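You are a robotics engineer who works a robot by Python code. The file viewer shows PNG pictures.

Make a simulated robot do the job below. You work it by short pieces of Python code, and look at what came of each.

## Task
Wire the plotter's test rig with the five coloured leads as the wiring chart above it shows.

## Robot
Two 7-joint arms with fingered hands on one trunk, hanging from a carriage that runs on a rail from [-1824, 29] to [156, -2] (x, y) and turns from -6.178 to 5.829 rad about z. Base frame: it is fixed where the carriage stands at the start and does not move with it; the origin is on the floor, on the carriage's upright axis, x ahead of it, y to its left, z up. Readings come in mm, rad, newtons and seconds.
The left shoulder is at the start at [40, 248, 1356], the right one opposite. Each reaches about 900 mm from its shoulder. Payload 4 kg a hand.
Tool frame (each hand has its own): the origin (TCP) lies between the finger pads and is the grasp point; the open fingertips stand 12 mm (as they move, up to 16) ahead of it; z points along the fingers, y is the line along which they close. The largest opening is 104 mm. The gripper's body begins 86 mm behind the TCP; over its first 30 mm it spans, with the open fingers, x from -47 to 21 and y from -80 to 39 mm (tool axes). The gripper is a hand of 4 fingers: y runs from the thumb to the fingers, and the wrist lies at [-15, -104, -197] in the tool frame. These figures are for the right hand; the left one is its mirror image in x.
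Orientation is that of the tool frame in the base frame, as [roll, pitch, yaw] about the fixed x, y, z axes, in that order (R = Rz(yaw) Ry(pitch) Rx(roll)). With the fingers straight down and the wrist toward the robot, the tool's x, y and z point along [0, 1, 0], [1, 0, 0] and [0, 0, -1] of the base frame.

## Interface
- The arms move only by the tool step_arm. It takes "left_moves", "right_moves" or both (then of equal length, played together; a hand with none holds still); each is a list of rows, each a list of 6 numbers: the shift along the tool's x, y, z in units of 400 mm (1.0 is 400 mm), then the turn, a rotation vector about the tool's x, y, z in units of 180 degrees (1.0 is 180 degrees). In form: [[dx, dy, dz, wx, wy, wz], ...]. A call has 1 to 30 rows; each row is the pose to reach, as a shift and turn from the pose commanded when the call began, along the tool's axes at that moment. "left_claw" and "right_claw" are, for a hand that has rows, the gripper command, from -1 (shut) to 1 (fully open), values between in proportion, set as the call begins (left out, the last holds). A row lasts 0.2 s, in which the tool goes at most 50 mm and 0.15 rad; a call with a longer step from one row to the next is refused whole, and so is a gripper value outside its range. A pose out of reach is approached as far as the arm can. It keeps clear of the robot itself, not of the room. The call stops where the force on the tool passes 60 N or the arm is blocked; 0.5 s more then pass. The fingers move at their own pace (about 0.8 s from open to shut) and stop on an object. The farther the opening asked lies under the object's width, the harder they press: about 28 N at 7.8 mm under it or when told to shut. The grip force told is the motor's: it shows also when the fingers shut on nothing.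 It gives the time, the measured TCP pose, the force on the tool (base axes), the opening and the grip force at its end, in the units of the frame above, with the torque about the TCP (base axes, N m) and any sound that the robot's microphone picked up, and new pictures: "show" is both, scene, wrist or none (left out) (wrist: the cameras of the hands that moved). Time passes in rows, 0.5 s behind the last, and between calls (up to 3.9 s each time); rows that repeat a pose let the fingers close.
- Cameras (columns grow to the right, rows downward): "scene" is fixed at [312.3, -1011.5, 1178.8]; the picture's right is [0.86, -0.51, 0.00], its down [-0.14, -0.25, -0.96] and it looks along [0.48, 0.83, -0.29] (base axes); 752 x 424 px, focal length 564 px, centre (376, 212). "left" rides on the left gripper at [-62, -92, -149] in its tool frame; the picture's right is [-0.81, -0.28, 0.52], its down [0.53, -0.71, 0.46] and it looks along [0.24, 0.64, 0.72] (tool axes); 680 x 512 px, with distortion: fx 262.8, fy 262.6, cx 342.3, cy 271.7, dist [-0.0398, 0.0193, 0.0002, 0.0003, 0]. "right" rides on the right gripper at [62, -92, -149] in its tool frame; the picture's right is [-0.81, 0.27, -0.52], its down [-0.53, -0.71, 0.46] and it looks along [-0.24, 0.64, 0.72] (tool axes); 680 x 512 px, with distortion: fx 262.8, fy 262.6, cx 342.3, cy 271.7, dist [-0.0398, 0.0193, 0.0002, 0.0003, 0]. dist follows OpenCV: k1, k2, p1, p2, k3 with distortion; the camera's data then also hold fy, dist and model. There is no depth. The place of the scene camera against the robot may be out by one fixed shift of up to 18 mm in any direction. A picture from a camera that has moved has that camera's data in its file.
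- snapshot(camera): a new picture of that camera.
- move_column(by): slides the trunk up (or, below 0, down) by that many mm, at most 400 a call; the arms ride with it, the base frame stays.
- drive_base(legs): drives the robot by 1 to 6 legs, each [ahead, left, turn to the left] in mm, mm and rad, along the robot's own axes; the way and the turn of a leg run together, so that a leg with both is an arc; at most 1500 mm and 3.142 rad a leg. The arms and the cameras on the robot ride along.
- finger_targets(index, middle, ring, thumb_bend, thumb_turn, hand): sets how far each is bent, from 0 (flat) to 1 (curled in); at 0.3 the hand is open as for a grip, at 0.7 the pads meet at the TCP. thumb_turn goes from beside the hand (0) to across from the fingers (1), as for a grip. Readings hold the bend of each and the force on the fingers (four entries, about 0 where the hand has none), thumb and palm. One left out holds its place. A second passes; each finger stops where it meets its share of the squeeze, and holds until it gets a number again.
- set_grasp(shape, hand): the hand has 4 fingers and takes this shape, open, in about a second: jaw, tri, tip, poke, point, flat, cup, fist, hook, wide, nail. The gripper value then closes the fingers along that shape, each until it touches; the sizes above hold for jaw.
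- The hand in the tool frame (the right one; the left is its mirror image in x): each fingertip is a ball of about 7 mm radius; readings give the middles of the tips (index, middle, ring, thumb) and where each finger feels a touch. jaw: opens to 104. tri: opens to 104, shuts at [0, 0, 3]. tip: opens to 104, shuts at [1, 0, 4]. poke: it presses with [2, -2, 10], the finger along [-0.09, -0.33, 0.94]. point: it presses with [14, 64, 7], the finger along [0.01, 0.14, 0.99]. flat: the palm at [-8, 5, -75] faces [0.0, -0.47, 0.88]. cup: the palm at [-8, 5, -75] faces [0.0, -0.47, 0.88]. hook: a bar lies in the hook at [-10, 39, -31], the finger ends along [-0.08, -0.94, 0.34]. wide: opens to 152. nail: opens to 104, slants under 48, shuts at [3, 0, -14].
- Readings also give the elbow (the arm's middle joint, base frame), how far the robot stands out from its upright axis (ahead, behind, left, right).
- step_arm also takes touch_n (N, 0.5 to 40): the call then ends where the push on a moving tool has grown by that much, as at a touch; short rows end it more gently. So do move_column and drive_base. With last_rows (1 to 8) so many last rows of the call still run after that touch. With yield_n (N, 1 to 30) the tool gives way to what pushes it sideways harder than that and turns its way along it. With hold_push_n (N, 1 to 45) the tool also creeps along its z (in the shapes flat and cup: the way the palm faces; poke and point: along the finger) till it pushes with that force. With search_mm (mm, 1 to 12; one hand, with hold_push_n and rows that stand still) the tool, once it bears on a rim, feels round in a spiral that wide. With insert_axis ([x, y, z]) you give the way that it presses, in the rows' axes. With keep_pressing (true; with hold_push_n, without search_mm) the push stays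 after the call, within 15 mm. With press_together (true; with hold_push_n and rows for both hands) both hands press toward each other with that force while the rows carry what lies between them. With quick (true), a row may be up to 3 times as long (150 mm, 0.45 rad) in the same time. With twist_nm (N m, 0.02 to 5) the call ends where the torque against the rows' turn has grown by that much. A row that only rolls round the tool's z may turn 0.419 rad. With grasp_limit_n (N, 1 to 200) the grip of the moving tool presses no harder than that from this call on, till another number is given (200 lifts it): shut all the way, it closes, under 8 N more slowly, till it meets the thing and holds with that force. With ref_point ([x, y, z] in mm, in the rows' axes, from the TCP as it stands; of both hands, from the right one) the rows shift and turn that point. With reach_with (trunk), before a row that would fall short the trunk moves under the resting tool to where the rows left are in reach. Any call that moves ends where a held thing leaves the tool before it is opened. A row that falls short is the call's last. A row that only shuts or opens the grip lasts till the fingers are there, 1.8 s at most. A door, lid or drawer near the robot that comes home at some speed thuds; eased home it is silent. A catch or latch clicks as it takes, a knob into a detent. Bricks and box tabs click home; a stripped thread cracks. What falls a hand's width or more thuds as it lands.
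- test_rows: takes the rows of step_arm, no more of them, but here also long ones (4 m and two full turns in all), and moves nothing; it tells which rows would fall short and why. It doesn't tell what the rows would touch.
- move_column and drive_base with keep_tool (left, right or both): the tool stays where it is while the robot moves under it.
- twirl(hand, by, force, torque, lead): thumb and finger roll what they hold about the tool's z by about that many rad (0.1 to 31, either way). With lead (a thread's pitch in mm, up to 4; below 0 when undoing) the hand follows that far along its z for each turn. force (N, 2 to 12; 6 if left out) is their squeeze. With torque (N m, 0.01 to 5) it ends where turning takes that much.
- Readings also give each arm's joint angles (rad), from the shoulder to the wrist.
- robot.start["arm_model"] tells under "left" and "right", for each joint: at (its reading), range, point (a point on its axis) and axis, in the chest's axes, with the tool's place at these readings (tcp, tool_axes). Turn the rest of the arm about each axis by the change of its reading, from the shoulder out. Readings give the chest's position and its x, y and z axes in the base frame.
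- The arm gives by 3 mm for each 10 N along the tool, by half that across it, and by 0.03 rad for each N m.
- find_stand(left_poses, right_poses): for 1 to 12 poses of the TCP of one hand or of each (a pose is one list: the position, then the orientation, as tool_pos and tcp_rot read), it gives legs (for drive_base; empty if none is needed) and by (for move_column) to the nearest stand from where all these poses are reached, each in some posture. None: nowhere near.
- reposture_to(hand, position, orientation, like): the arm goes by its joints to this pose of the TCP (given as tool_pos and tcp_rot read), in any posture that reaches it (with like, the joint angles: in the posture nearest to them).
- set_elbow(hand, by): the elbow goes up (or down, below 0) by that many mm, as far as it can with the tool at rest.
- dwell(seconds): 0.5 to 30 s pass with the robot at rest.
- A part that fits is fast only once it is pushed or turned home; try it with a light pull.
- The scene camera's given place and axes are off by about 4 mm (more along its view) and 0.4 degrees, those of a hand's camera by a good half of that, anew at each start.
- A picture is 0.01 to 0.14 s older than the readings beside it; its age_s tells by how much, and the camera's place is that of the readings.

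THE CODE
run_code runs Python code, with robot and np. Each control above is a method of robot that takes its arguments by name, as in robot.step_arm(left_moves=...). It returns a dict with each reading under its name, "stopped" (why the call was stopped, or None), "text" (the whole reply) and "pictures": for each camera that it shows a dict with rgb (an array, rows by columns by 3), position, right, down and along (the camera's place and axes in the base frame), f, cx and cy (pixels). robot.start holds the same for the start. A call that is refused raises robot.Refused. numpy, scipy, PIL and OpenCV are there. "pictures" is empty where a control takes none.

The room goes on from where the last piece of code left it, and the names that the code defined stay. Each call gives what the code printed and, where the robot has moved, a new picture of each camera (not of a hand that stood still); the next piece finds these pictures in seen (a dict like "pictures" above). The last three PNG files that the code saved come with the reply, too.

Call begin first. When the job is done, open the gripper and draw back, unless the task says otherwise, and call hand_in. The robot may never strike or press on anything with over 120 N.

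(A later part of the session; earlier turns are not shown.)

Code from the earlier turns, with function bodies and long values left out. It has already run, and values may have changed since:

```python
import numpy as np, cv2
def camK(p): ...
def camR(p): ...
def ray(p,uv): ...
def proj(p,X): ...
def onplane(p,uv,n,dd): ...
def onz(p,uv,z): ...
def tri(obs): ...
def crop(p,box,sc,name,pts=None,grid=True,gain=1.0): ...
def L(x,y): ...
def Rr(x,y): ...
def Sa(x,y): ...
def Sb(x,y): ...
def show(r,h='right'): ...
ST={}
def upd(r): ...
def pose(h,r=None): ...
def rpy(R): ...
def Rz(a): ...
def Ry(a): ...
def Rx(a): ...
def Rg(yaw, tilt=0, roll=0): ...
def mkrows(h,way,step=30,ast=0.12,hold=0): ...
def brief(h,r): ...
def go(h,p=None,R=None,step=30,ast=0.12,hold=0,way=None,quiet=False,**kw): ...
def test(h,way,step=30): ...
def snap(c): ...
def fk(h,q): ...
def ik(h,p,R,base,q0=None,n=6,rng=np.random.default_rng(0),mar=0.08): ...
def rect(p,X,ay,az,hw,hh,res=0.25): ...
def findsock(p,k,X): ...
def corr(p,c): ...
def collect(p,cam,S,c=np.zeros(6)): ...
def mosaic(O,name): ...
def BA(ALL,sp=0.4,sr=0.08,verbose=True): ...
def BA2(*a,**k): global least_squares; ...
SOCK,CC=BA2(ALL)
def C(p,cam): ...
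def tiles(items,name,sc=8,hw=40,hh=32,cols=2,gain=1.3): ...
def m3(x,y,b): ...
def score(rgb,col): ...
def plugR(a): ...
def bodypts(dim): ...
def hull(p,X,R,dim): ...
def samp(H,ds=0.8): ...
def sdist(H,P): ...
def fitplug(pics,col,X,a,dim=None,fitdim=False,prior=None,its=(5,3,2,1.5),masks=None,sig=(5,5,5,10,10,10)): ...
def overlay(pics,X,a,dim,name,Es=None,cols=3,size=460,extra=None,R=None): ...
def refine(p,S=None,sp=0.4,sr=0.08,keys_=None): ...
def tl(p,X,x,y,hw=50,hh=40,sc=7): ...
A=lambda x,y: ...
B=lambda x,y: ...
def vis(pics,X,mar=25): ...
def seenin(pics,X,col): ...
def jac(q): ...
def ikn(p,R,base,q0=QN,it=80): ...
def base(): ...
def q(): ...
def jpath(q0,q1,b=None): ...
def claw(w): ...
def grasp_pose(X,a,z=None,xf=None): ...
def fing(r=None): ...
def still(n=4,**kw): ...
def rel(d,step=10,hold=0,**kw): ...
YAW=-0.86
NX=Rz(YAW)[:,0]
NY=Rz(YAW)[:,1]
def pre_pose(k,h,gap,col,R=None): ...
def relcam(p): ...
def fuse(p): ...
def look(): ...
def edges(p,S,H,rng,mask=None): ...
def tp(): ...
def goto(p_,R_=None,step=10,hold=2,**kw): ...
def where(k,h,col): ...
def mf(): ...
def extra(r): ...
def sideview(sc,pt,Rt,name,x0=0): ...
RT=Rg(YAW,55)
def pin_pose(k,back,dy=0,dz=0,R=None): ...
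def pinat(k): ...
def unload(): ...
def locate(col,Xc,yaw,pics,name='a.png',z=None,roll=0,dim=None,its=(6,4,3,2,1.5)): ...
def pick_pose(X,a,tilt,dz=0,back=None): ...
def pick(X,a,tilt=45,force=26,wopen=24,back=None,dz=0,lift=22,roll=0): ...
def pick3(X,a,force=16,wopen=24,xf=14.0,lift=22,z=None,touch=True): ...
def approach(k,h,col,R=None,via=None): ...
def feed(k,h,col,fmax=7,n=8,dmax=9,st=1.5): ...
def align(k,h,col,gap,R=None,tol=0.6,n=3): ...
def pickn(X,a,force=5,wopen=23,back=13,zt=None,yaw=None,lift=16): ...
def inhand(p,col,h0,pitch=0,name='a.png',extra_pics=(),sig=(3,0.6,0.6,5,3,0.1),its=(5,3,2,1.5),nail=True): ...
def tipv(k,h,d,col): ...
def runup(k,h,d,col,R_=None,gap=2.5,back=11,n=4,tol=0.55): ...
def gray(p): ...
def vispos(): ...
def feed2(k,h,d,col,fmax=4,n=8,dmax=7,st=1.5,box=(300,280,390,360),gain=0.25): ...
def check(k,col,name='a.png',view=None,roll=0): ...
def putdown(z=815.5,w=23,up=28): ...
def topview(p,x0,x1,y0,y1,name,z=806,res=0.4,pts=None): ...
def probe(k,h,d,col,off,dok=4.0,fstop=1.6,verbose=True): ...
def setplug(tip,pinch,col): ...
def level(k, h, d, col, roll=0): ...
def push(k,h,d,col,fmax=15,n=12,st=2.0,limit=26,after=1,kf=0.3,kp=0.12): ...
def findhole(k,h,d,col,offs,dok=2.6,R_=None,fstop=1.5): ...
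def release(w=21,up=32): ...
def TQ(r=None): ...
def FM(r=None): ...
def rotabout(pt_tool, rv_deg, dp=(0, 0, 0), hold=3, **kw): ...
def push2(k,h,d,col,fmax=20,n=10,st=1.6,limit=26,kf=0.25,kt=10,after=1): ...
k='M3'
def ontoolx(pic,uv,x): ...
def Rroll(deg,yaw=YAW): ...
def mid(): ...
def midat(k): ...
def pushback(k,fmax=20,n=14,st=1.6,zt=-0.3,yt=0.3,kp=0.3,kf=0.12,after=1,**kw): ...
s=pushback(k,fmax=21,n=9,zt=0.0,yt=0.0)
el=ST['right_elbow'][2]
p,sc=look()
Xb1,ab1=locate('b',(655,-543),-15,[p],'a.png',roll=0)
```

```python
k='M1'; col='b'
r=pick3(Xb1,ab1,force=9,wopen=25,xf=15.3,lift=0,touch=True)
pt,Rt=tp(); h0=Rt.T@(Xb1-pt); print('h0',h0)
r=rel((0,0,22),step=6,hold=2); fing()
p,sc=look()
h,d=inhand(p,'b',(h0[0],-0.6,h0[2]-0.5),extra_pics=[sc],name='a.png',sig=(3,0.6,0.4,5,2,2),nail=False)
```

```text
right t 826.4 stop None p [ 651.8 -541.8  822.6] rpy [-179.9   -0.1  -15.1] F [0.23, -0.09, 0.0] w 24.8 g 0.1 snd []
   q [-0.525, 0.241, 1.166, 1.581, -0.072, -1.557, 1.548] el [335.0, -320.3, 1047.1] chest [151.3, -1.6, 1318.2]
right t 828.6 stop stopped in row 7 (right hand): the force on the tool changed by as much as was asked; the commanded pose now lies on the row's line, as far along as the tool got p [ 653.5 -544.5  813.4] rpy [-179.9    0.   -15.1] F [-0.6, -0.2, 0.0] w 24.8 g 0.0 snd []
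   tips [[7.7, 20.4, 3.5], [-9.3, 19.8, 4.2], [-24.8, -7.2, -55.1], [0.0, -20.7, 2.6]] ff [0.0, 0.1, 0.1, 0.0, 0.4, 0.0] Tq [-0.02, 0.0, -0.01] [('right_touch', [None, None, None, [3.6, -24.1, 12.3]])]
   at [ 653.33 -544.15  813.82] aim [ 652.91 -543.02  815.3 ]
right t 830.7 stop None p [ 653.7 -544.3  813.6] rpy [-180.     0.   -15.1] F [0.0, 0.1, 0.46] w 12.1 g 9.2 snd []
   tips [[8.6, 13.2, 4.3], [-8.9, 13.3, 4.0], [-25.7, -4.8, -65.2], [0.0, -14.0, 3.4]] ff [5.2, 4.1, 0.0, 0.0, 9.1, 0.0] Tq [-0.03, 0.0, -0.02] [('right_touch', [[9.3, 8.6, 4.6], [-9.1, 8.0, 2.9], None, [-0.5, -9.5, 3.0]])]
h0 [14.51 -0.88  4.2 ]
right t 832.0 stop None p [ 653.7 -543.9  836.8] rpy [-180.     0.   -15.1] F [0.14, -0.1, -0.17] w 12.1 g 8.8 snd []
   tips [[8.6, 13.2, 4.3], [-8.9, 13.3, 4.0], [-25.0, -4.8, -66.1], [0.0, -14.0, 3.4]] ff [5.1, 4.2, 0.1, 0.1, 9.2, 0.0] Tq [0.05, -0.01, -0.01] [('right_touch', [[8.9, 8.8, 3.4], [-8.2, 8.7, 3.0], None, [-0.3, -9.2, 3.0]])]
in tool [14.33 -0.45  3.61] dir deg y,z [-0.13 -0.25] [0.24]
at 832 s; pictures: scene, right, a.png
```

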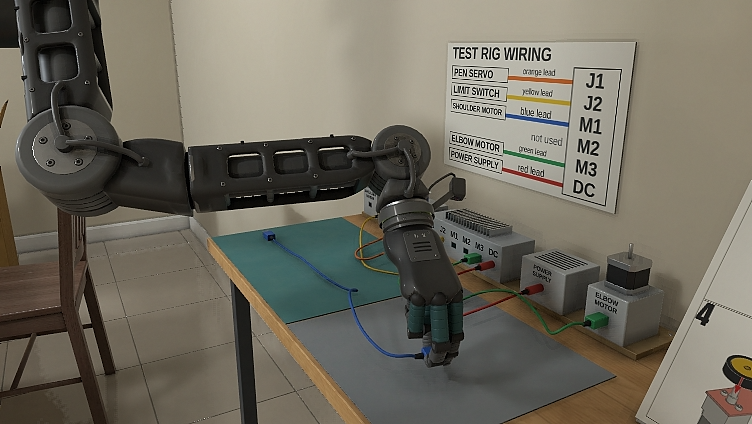

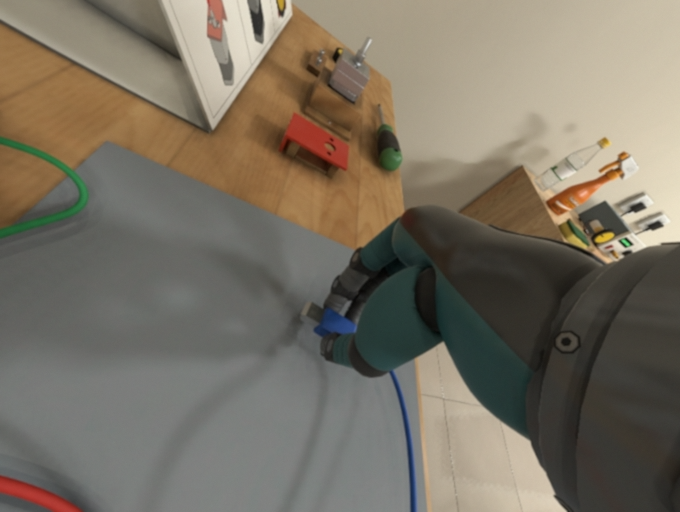

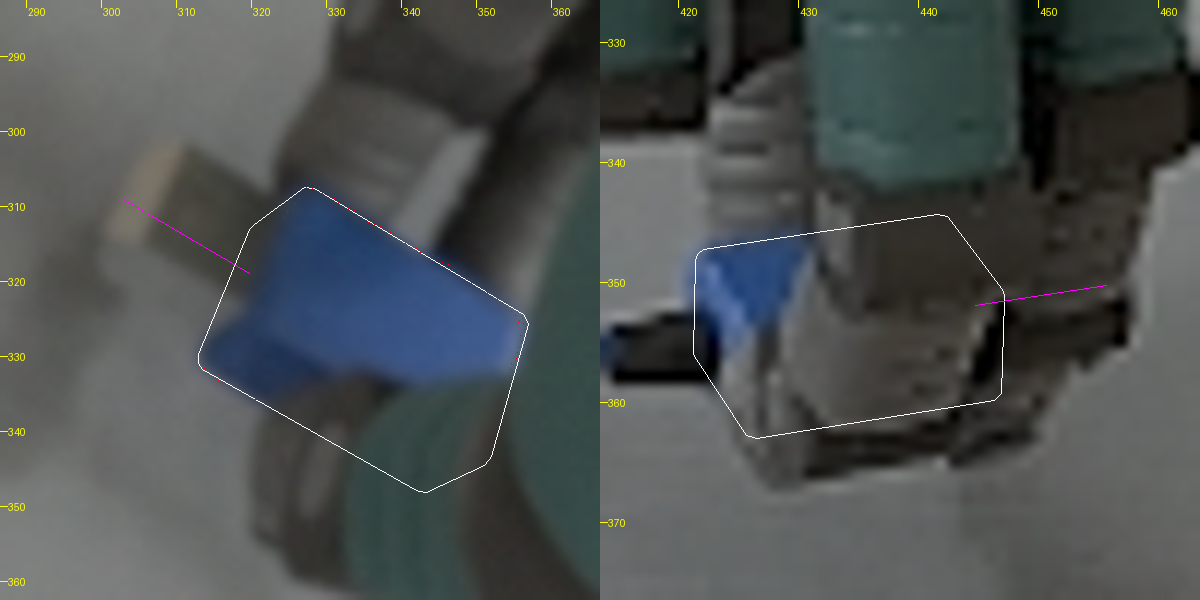

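```python
way=[((665,-500,875),Rg(-5)),((700,-380,890),Rg(10)),((745,-285,885),Rg(12)),((815,-271,858),Rg(3))]
print(test('right',way))
r=go('right',way=way[:2],step=12,ast=0.08,hold=1); q()
p,sc=look(); crop(sc,(220,150,620,400),2,'a.png',gain=1.2)
r=go('right',way=way[2:],step=12,ast=0.08,hold=2); q(); fing()
p,sc=look(); crop(sc,(220,150,620,400),2,'b.png',gain=1.2)
h2,d2=inhand(p,'b',h,extra_pics=[sc],name='c.png',sig=(3,0.6,0.4,5,2,2),nail=False)
```

```text
every row is in reach
right fingertips at the last pose, as now bent (base frame): [[825.0, -285.0, 852.0], [807.0, -285.0, 852.0], [790.0, -268.0, 922.0], [814.0, -257.0, 853.0]]
right t 835.9 stop None p [ 698.9 -379.8  889.6] rpy [179.6  -0.1  10. ] F [-0.6, 0.2, 0.6] w 10.1 g 9.2 snd []
   q [-0.543, 0.19, 0.909, 2.032, -0.113, -1.707, 1.414] el [320.7, -309.3, 1038.1] chest [150.9, -2.1, 1317.9]
right t 839.7 stop None p [ 816.9 -270.5  857.6] rpy [179.9  -0.1   2.9] F [0.18, 0.1, -0.1] w 12.0 g 9.2 snd []
   q [-0.094, 0.368, 0.623, 1.616, -0.298, -1.824, 1.616] el [451.5, -237.0, 1019.9] chest [150.8, -2.2, 1318.4]
   tips [[9.0, 12.8, 4.4], [-8.9, 13.3, 4.0], [-25.0, -4.8, -66.1], [-1.1, -13.9, 2.9]] ff [5.4, 3.7, 0.0, 0.0, 9.3, 0.0] Tq [0.0, 0.0, 0.0] [('right_touch', [[8.9, 8.2, 4.9], [-9.5, 7.7, 3.7], None, [0.1, -9.6, 3.0]])]
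in tool [14.62 -0.61  3.63] dir deg y,z [ 0.27 -0.29] [0.22]
at 840 s; pictures: scene, right, a.png, b.png, c.png
```

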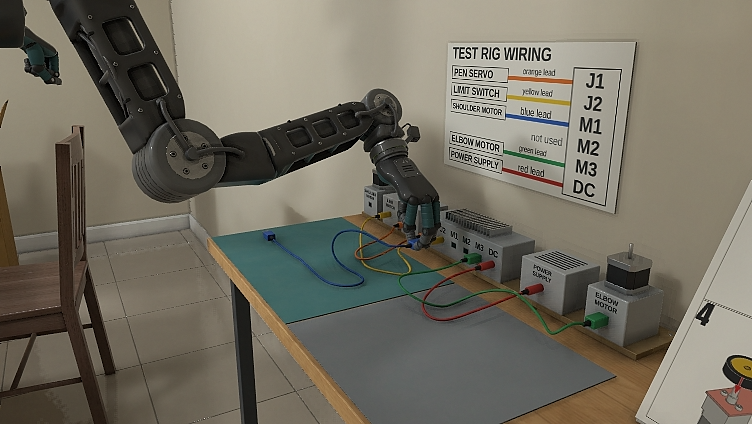

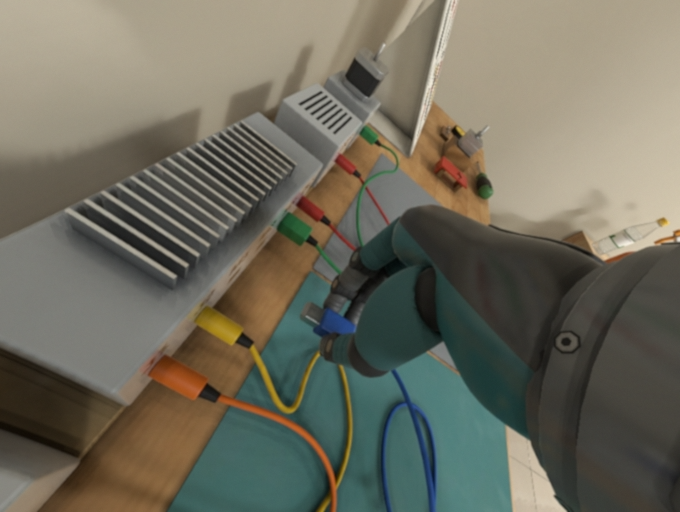

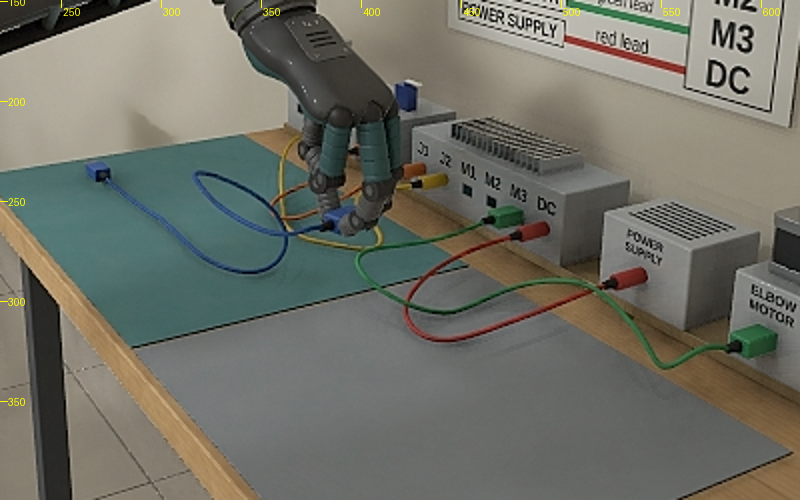

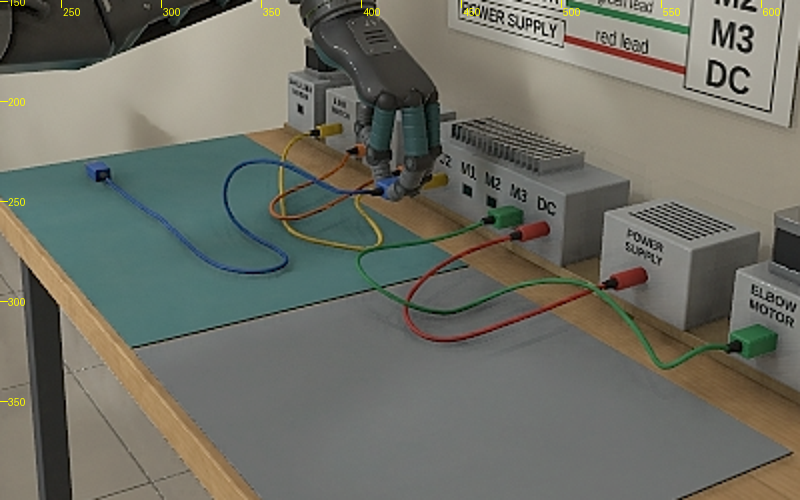

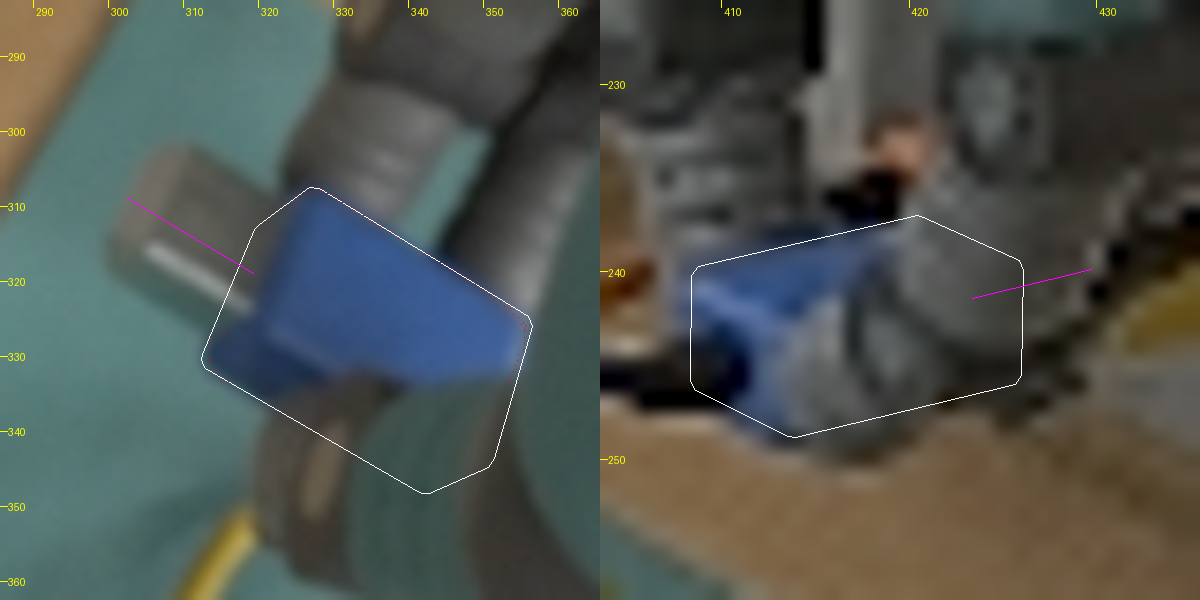

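```python
r=upd(robot.set_elbow(hand='right',by=35.0)); q()
h,d=h2,d2
R_=Rg(YAW+0.25); tipt=h+d*13.5
pg=SOCK[k]-NX*5-R_@tipt
print(pg,test('right',[(pg+[0,0,10],R_),(pg+NX*15,R_)]))
r=goto(pg+[-15,0,10],R_,step=8,quiet=True)
r=goto(pg+[0,0,7],R_,step=5); q(); print(tipv(k,h,d,col))
r=goto(pg,None,step=1.5,hold=3,touch_n=1.2); fing(); print(tipv(k,h,d,col))
if not r['stopped']:
    dep=probe(k,h,d,col,(0,0),dok=6,fstop=1.8); fing()
p,sc=look(); crop(p,(270,240,390,390),6,'a.png',gain=1.5); crop(sc,(415,210,495,280),11,'b.png',gain=1.5)
```

```text
q [-0.229, 0.565, 0.476, 1.613, -0.019, -1.855, 1.838] el [467.6, -298.4, 1051.7] chest [150.1, -2.8, 1317.8]
[ 860.17 -270.99  840.72] every row is in reach
right fingertips at the last pose, as now bent (base frame): [[884.0, -284.0, 838.0], [866.0, -284.0, 839.0], [850.0, -267.0, 908.0], [875.0, -257.0, 839.0]]
right t 843.2 stop None p [ 860.2 -271.8  847.4] rpy [180.   -0.1  -0.9] F [0.5, -0.04, 0.17] w 12.0 g 9.2 snd []
   q [-0.052, 0.614, 0.422, 1.379, -0.04, -1.81, 1.852] el [511.0, -273.2, 1062.5] chest [150.2, -3.0, 1317.8]
[-5.31 -0.4   6.63]
right t 845.0 stop None p [ 858.7 -270.8  840.1] rpy [180.   -0.1  -0.9] F [-0.08, 0.19, 0.04] w 12.0 g 8.9 snd []
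   tips [[9.0, 12.8, 4.4], [-8.3, 12.9, 2.8], [-25.0, -4.8, -66.1], [-1.1, -13.9, 2.9]] ff [5.1, 4.3, 0.0, 0.0, 9.4, 0.1] Tq [-0.02, -0.02, 0.01] [('right_touch', [[8.7, 7.6, 4.1], [-9.5, 8.1, 3.2], None, [-0.1, -9.4, 3.1]])]
[-6.16 -0.18 -0.14]
probe [0. 0.] -> depth 4.93 lat [ 0.09 -0.1 ] F [-2.34 -0.44  0.67] g 9.0
   tips [[8.2, 13.4, 3.8], [-9.4, 12.2, 3.5], [-25.0, -4.8, -66.1], [-0.9, -13.7, 3.6]] ff [5.2, 4.3, 0.1, 0.0, 8.9, 0.1] Tq [0.0, -0.04, -0.06] [('right_touch', [[7.8, 7.6, 4.1], [-9.2, 7.6, 4.2], None, [-0.5, -9.1, 3.1]])]
at 852 s; pictures: scene, right, a.png, b.png
```

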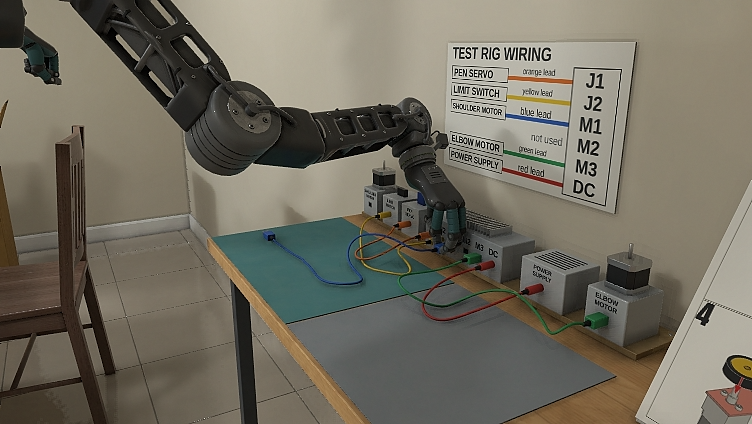

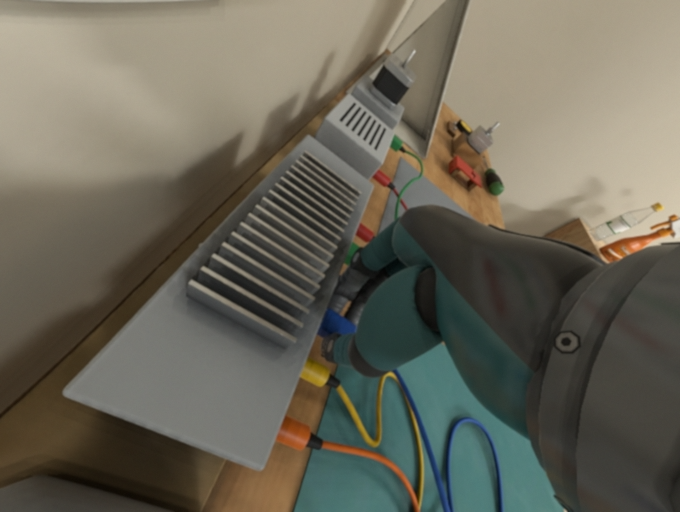

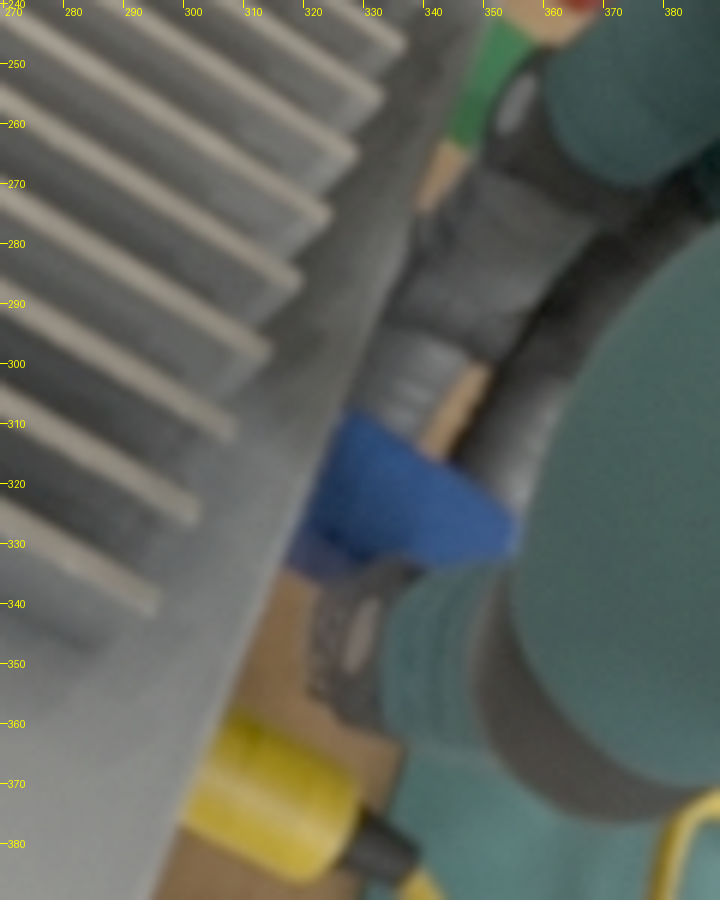

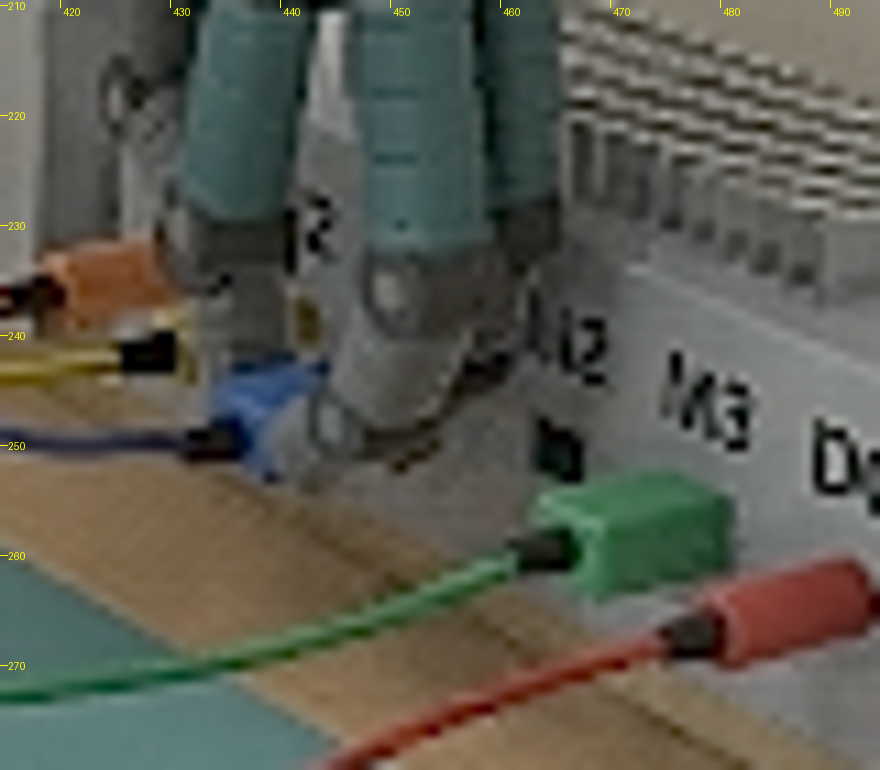

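```python
s=push2(k,h,d,col,fmax=7.5,n=7,st=1.4,limit=16); fing()
v=tipv(k,h,d,col)
if v[0]>8:
    unload(); r=rel(-NX*0.8,hold=2,quiet=True); print(FM())
    r=still(3,claw=claw(21)); fing()
    p0,R0=pose('right')
    r=go('right',way=[(p0+[-1,-0.5,6],None),(p0+[-3,-1,16],None),(p0+[-10,-1,32],None)],step=4,hold=1)
    check('M1','b',view=((795,-315,880),Rg(30,10)))
```

```text
0 tip [4.62 0.11 0.68] F [-3.42 -0.35  0.63] tc [ 0.   -0.03  0.01] w 10.4 g 15.6 None None
1 tip [6.84 0.04 0.23] F [-4.27  0.26  0.5 ] tc [ 0.01  0.   -0.01] w 10.4 g 16.7 None None
2 tip [ 8.68 -0.13  1.21] F [-3.66 -0.05  0.4 ] tc [-0.02  0.   -0.05] w 10.3 g 16.2 None None
3 tip [ 8.88 -0.05  0.7 ] F [-5.07 -0.38  0.75] tc [-0.03 -0.02  0.04] w 10.3 g 16.2 None None
4 tip [10.4  -0.47  0.14] F [-6.76 -0.35  1.18] tc [0.02 0.03 0.03] w 10.3 g 16.7 None None
5 tip [10.96 -1.06 -0.01] F [-9.05 -0.05  1.6 ] tc [ 0.01  0.01 -0.04] w 10.4 g 16.1 None None
   tips [[7.5, 12.2, 3.7], [-9.1, 12.1, 4.3], [-25.1, -4.0, -65.8], [-0.3, -15.1, 2.7]] ff [8.7, 8.0, 0.0, 0.0, 16.2, 0.1] Tq [0.01, 0.01, -0.04] [('right_touch', [[8.5, 7.6, 4.1], [-8.0, 8.6, 3.7], None, [-1.2, -8.8, 3.0]])]
right t 858.7 stop None p [ 875.7 -271.8  840.6] rpy [179.8  -0.3  -1. ] F [-3.36, 0.78, -0.05] w 10.3 g 16.1 snd []
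[-2.11  0.94 -0.82]
right t 860.8 stop None p [ 875.5 -273.5  842.2] rpy [179.7  -0.5  -1. ] F [-0.83, 0.47, 0.02] w 21.0 g 0.0 snd []
   tips [[8.4, 18.1, 4.0], [-9.2, 17.0, 4.5], [-25.1, -4.0, -65.8], [-0.4, -19.7, 3.1]] ff [0.2, 0.0, 0.0, 0.0, 0.0, 0.0] Tq [0.01, 0.0, -0.05] [('right_touch', [[7.6, 7.7, 4.3], [-9.6, 6.6, 4.6], None, [0.0, -8.8, 3.3]])]
right t 863.1 stop None p [ 866.4 -273.3  873.9] rpy [179.7  -0.5  -1. ] F [-0.1, -0.1, 0.6] w 20.1 g 0.1 snd []
M1 front vs socket [-5.02  0.22 -0.61] [-2.52 -0.01  4.49] [0.31, 0.28]
at 865 s; pictures: scene, right, a.png
```

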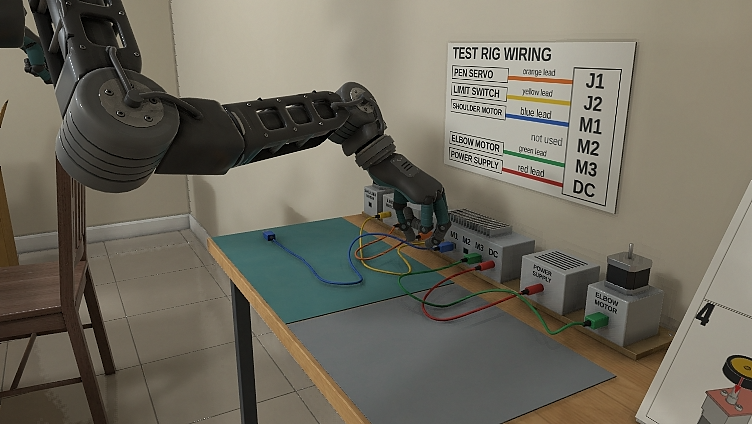

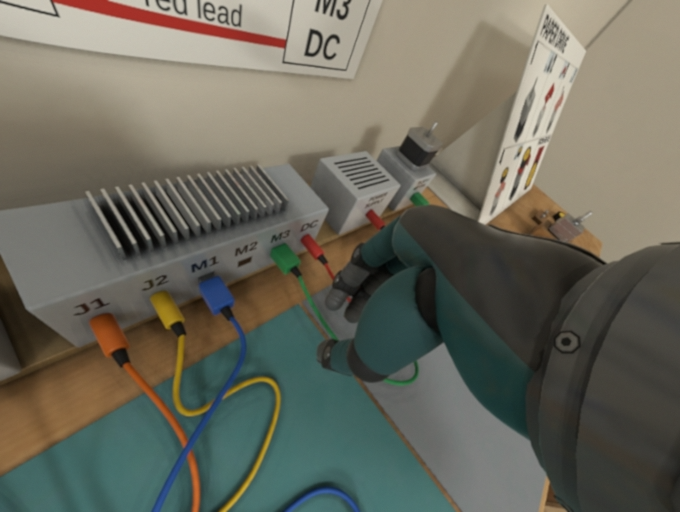

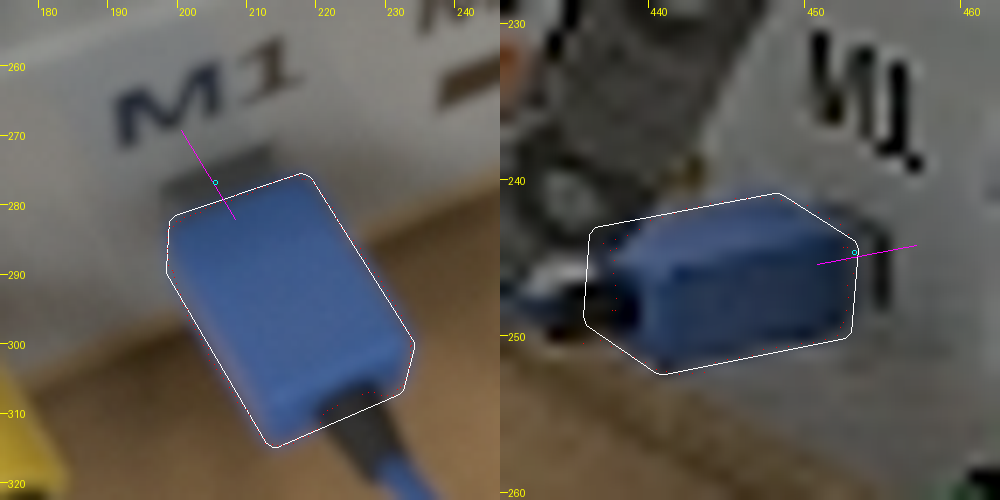

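```python
r=go('right',(800,-280,905),Rg(10,20),step=15,hold=1,quiet=True); q()
r=upd(robot.set_grasp(shape='tip',hand='right'))
PIN=np.array([0.4,-0.3,3.0])
print(test('right',[(pin_pose(k,46,0.8,35),RT),(pin_pose(k,41,0.8,0),RT),(pin_pose(k,25,0.8,0),RT)]))
r=go('right',pin_pose(k,46,0.8,35),RT,step=12,ast=0.1,claw=claw(19),hold=1); q()
r=goto(pin_pose(k,41,0.8,12),RT,step=6); fing(); print(pinat(k))
p,sc=look(); crop(p,(270,240,390,390),6,'a.png',gain=1.5); crop(sc,(330,180,480,300),6,'b.png',gain=1.5)
```

```text
q [-0.496, 0.398, 0.639, 1.998, -0.112, -1.602, 1.894] el [380.2, -327.7, 1051.4] chest [150.0, -1.8, 1318.9]
every row is in reach
right fingertips at the last pose, as now bent (base frame): [[865.0, -328.0, 836.0], [823.0, -265.0, 855.0], [805.0, -263.0, 849.0], [866.0, -211.0, 836.0]]
right t 869.2 stop None p [ 842.2 -268.2  871.3] rpy [-179.9  -54.7   -0.3] F [-1.0, -0.2, -0.2] w 15.7 g 0.1 snd []
   q [-0.422, 0.197, 0.525, 1.805, -0.693, -1.138, 2.56] el [341.8, -275.6, 1022.1] chest [150.8, -2.7, 1319.5]
right t 870.5 stop None p [ 850.6 -273.6  850.6] rpy [179.8 -55.2  -1.1] F [0.19, 0.15, 0.41] w 17.0 g 0.1 snd []
   tips [[-0.3, 15.3, 4.2], [-8.6, -3.1, -47.2], [-25.4, -6.7, -55.8], [-0.4, -18.2, 3.5]] ff [0.0, 0.1, 0.0, 0.0, 0.1, 0.0] Tq [0.03, -0.02, 0.0] [('right_touch', [[7.6, 7.7, 4.3], [-9.6, 6.6, 4.6], None, [0.0, -8.8, 3.3]])]
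[-40.23  -2.31  12.46]
at 871 s; pictures: scene, right, a.png, b.png
```

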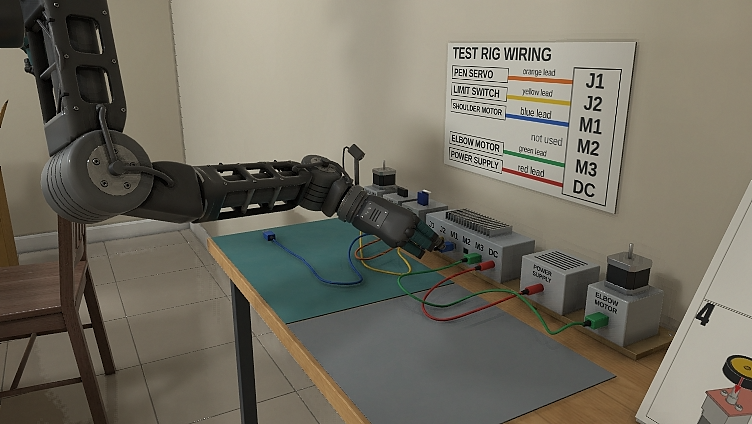

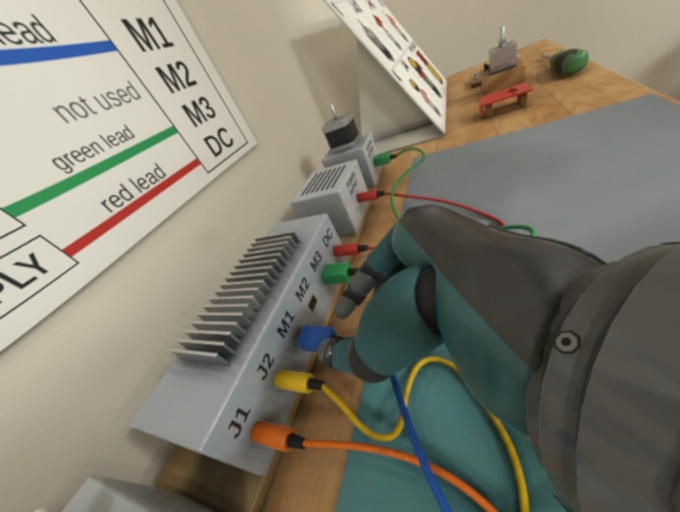

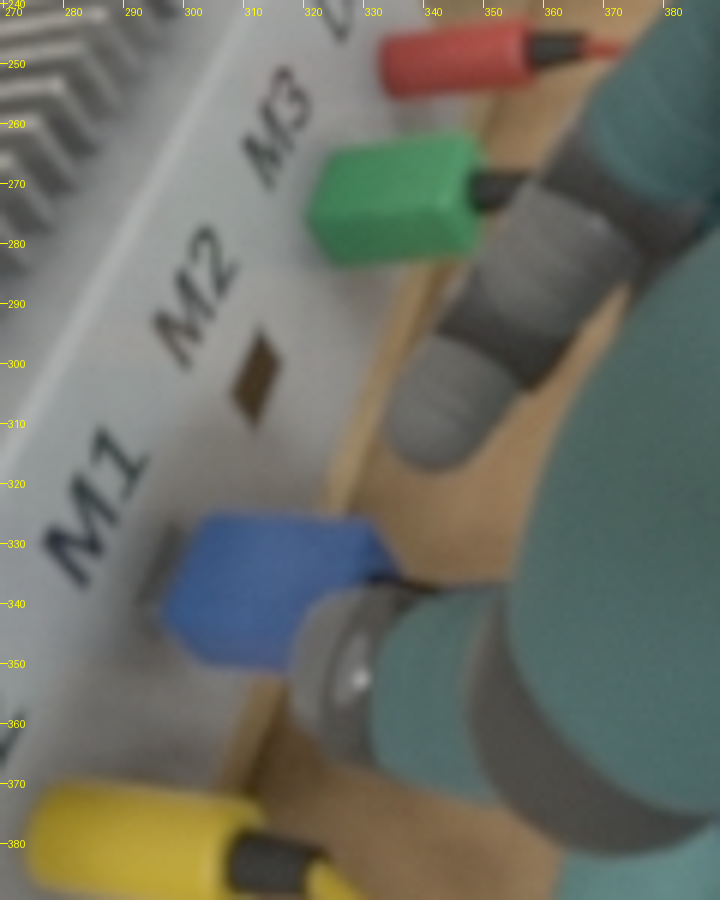

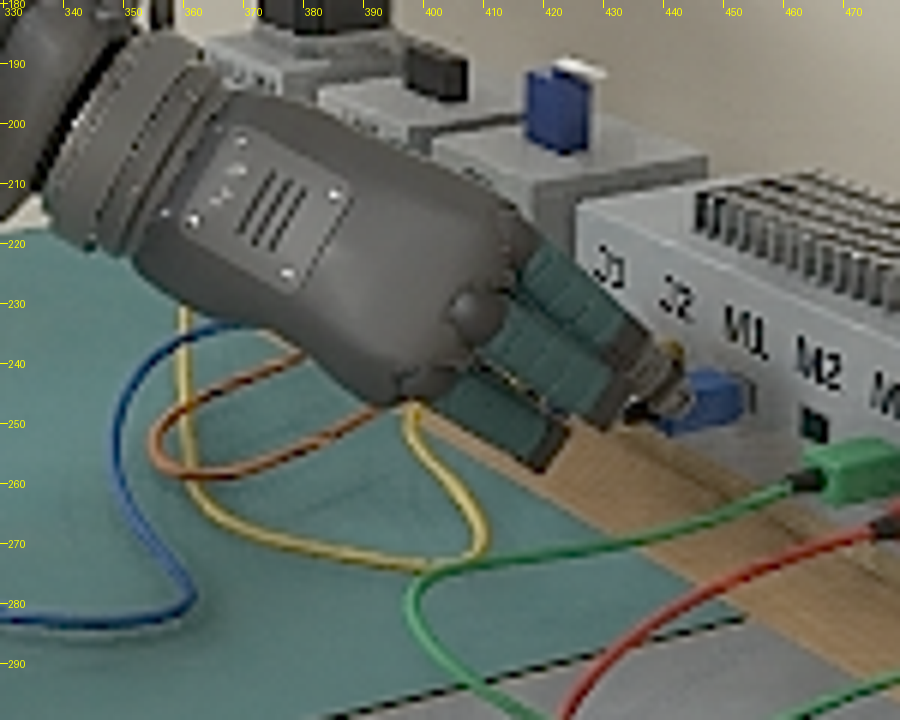

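```python
v=midat(k); print(v)
r=rel(NX*(-40.5-v[0])+NY*(0.8-v[1])+np.array([0,0,-1.3-v[2]]),step=1.5,hold=2,touch_n=2.0); fing(); v=midat(k); print(v)
for i in range(2):
    if abs(v[1]-0.6)>0.9 or abs(v[2]+1.6)>0.9:
        r=rel(NY*(0.6-v[1])*0.6+np.array([0,0,(-1.6-v[2])*0.6]),step=1.5,hold=2,quiet=True); v=midat(k); print(v)
r=still(4,claw=claw(13),grasp_limit_n=26); fing(); print(midat(k))
p,sc=look(); crop(p,(270,240,390,390),6,'a.png',gain=1.5); crop(sc,(400,210,480,280),11,'b.png',gain=1.5)
```

```text
[-39.95  -1.17  11.35]
right t 873.0 stop None p [ 849.5 -268.5  838.8] rpy [179.8 -55.2  -1.1] F [-0.05, 0.25, -0.38] w 17.0 g 0.1 snd []
   tips [[-0.3, 15.3, 4.2], [-8.6, -3.1, -47.2], [-25.4, -6.7, -55.8], [-0.4, -18.2, 3.5]] ff [0.1, 0.0, 0.1, 0.1, 0.0, 0.0] Tq [-0.02, -0.04, 0.01] [('right_touch', [[7.6, 7.7, 4.3], [-9.6, 6.6, 4.6], None, [0.0, -8.8, 3.3]])]
[-41.01   2.96  -0.79]
[-41.23   2.73  -1.17]
[-40.15  -0.04  -1.92]
right t 876.0 stop None p [ 850.2 -271.4  838. ] rpy [179.8 -55.2  -1.1] F [-0.21, -0.02, 0.12] w 7.9 g 1.1 snd []
   tips [[0.9, 7.9, 2.2], [-9.4, -4.6, -53.7], [-25.3, -5.8, -61.1], [0.1, -9.8, 2.6]] ff [0.3, 0.0, 0.1, 0.1, 0.5, 0.1] Tq [-0.02, 0.01, -0.01] [('right_touch', [[-0.3, 2.1, 5.3], None, None, [-0.9, -3.3, 4.3]])]
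[-41.16  -0.43  -0.24]
at 876 s; pictures: scene, right, a.png, b.png
```

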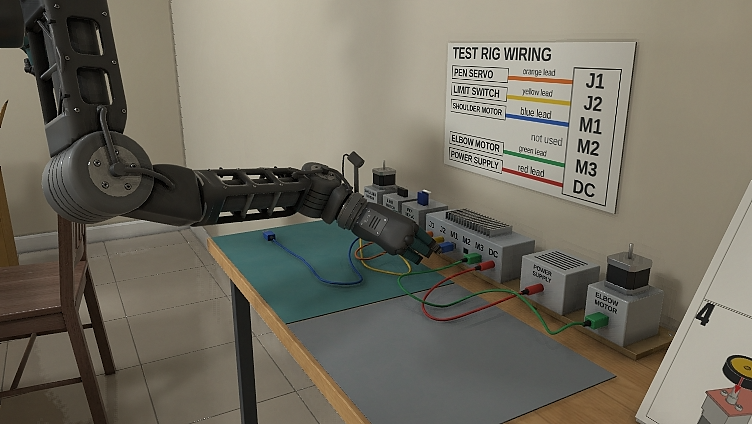

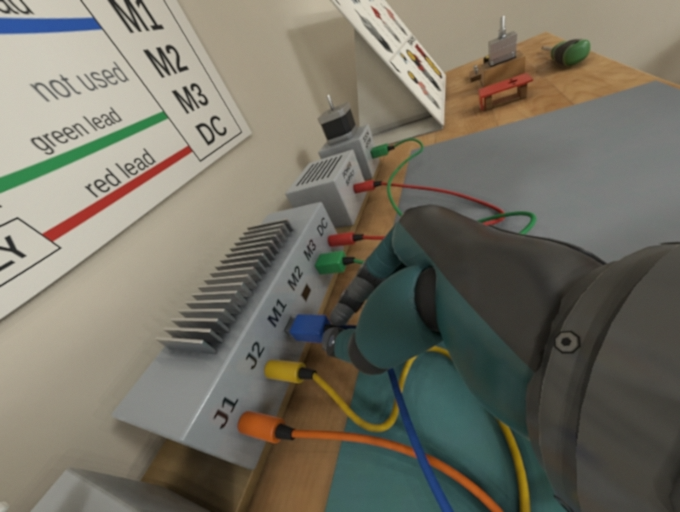

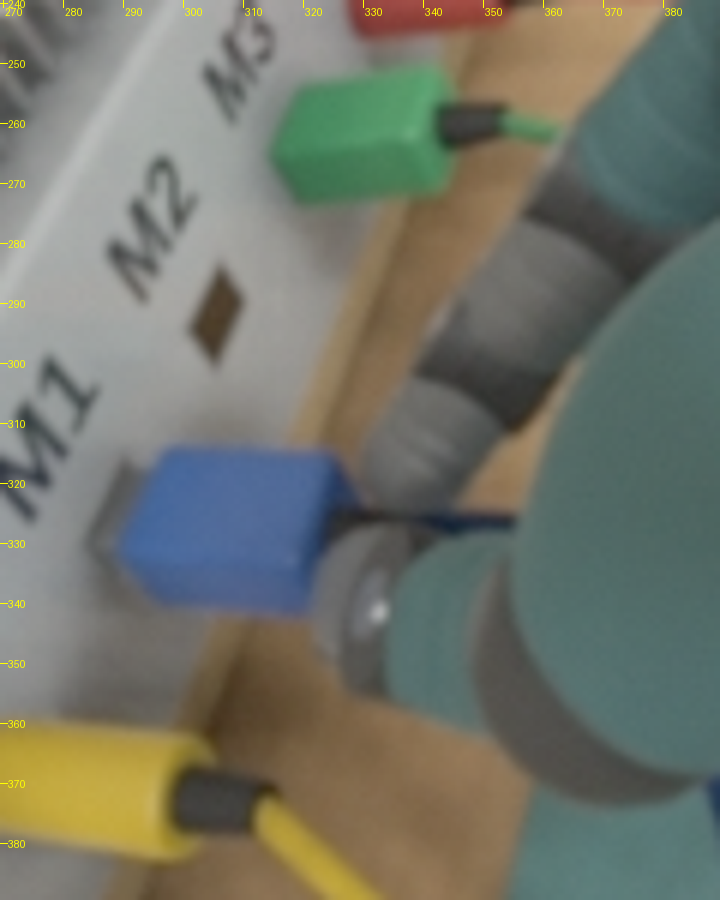

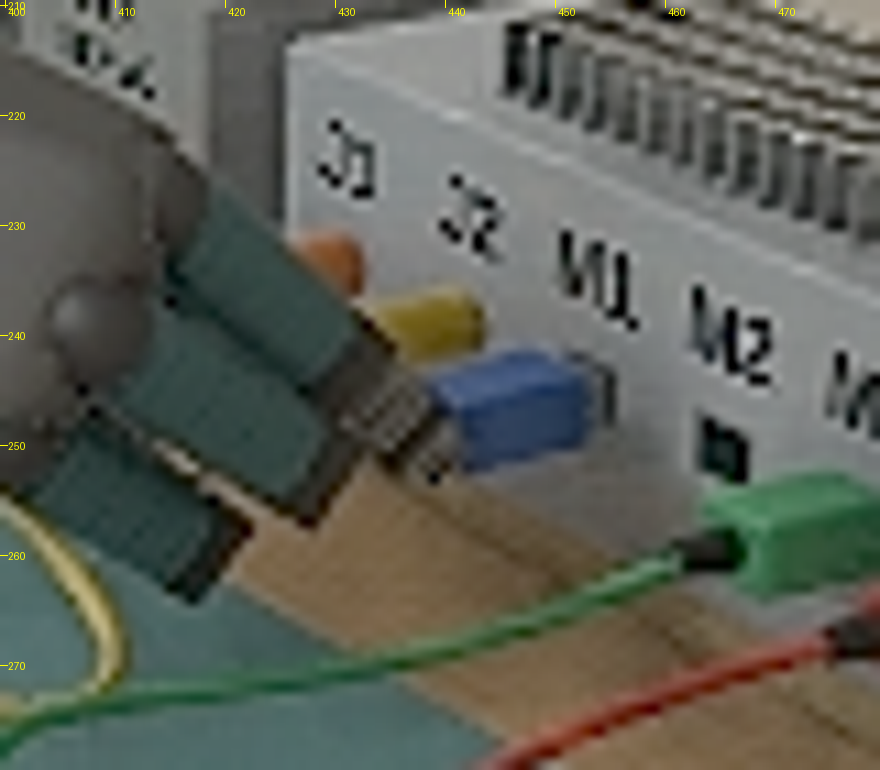

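```python
s=pushback(k,fmax=19,n=15,zt=-0.4,yt=0.3); print(s)
p,sc=look(); crop(p,(270,240,390,390),6,'a.png',gain=1.5); crop(sc,(400,210,480,280),11,'b.png',gain=1.5)
```

```text
Traceback (most recent call last):
  File "code144", line 1, in <module>
    s=pushback(k,fmax=19,n=15,zt=-0.4,yt=0.3); print(s)
  File "code134", line 7, in pushback
    print(i,'mid',v,'F',F_,'w',r['right_grip_width'],'g',r['right_grip_force'],r['stopped'],r.get('heard'),tips[0],tips[3],r['right_touch'][0],r['right_touch'][3])
                                                                                                                           ~^^^^^^^^^^^^^^^
KeyError: 'right_touch'
at 877 s; pictures: scene, right
```

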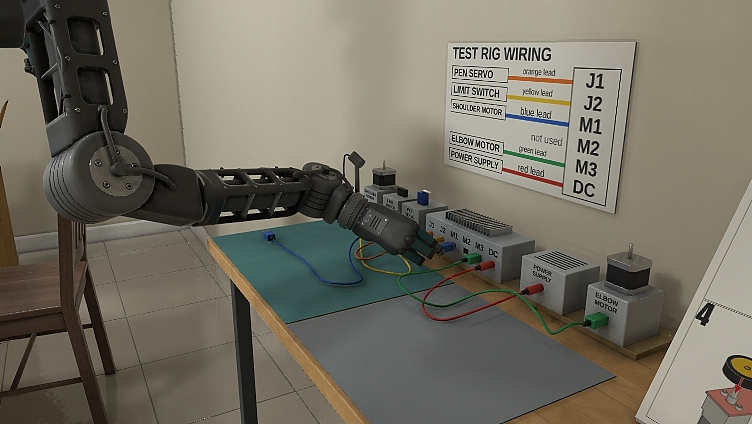

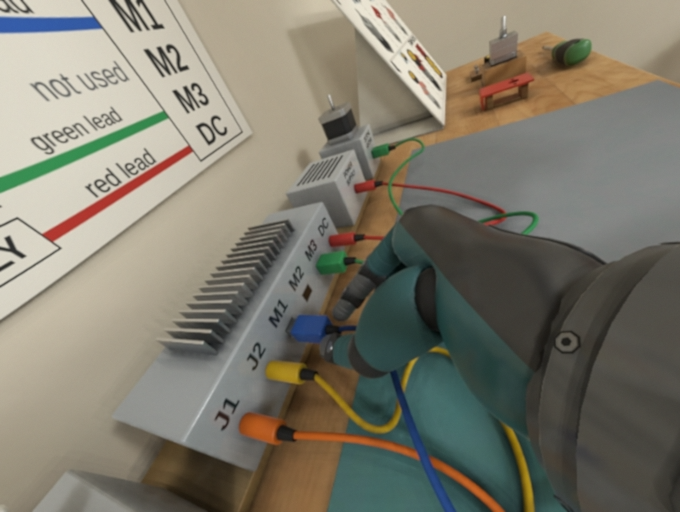

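```python
print(ST['right_fingertips'],ST['right_grip_width'],midat(k))
def pushback(k,fmax=20,n=14,st=1.6,zt=-0.3,yt=0.3,kp=0.3,kf=0.12,after=1,**kw):
    snapd=False; left=after; ims=[]
    for i in range(n):
        v=midat(k); F_=FM()
        r=rel(NX*st+NY*np.clip((yt-v[1])*kp+kf*(F_@NY),-.6,.6)+np.array([0,0,np.clip((zt-v[2])*kp+kf*F_[2],-.6,.6)]),step=2.2,hold=3,quiet=True,**kw)
        v=midat(k); F_=FM(); tips=r['right_fingertips']; tc=r.get('right_touch',[None]*4)
        print(i,'mid',v,'F',F_,'w',r['right_grip_width'],'g',r['right_grip_force'],r['stopped'],r.get('heard'),tips[0],tips[3],tc[0],tc[3])
        if r.get('heard'): snapd=True
        if snapd:
            if left==0: break
            left-=1
        if r['stopped'] or -F_@NX>fmax or abs(mid()[0])>7 or tips[0][1]-tips[3][1]>24: break
    return snapd
r=still(5,claw=claw(7.5)); fing(); print(midat(k))
r=still(3); fing()
p,sc=look(); crop(p,(270,240,390,390),6,'a.png',gain=1.5)
```

```text
[[-0.8, 13.1, 5.3], [-9.1, -4.0, -46.7], [-24.4, -6.8, -55.3], [0.1, -15.0, 2.9]] 11.2 [-39.21  -0.38  -1.57]
right t 878.6 stop None p [ 849.4 -272.3  838.4] rpy [179.8 -55.2  -1.1] F [-0.57, -0.24, 0.27] w 6.1 g 2.9 snd []
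   tips [[2.3, 7.4, 3.1], [-9.3, -2.7, -57.7], [-25.5, -6.6, -63.4], [-0.6, -9.3, 2.5]] ff [2.9, 0.0, 0.1, 0.0, 2.9, 0.0] Tq [-0.01, 0.0, -0.01] [('right_touch', [[0.1, 2.0, 4.7], None, None, [-1.0, -2.7, 4.5]])]
[-40.2   -0.58   0.53]
right t 879.7 stop None p [ 849.5 -272.3  838.5] rpy [179.8 -55.2  -1.1] F [-1.25, -0.17, 1.39] w 3.8 g 1.1 snd []
   tips [[0.6, 8.6, 4.0], [-8.7, -3.8, -50.5], [-24.9, -6.1, -58.3], [-0.1, -9.8, 3.7]] ff [1.3, 0.1, 0.0, 0.1, 1.2, 0.0] Tq [0.0, 0.01, 0.01] [('right_touch', [[-0.4, 1.4, 6.0], None, None, [-1.1, -2.8, 5.1]])]
at 880 s; pictures: scene, right, a.png
```

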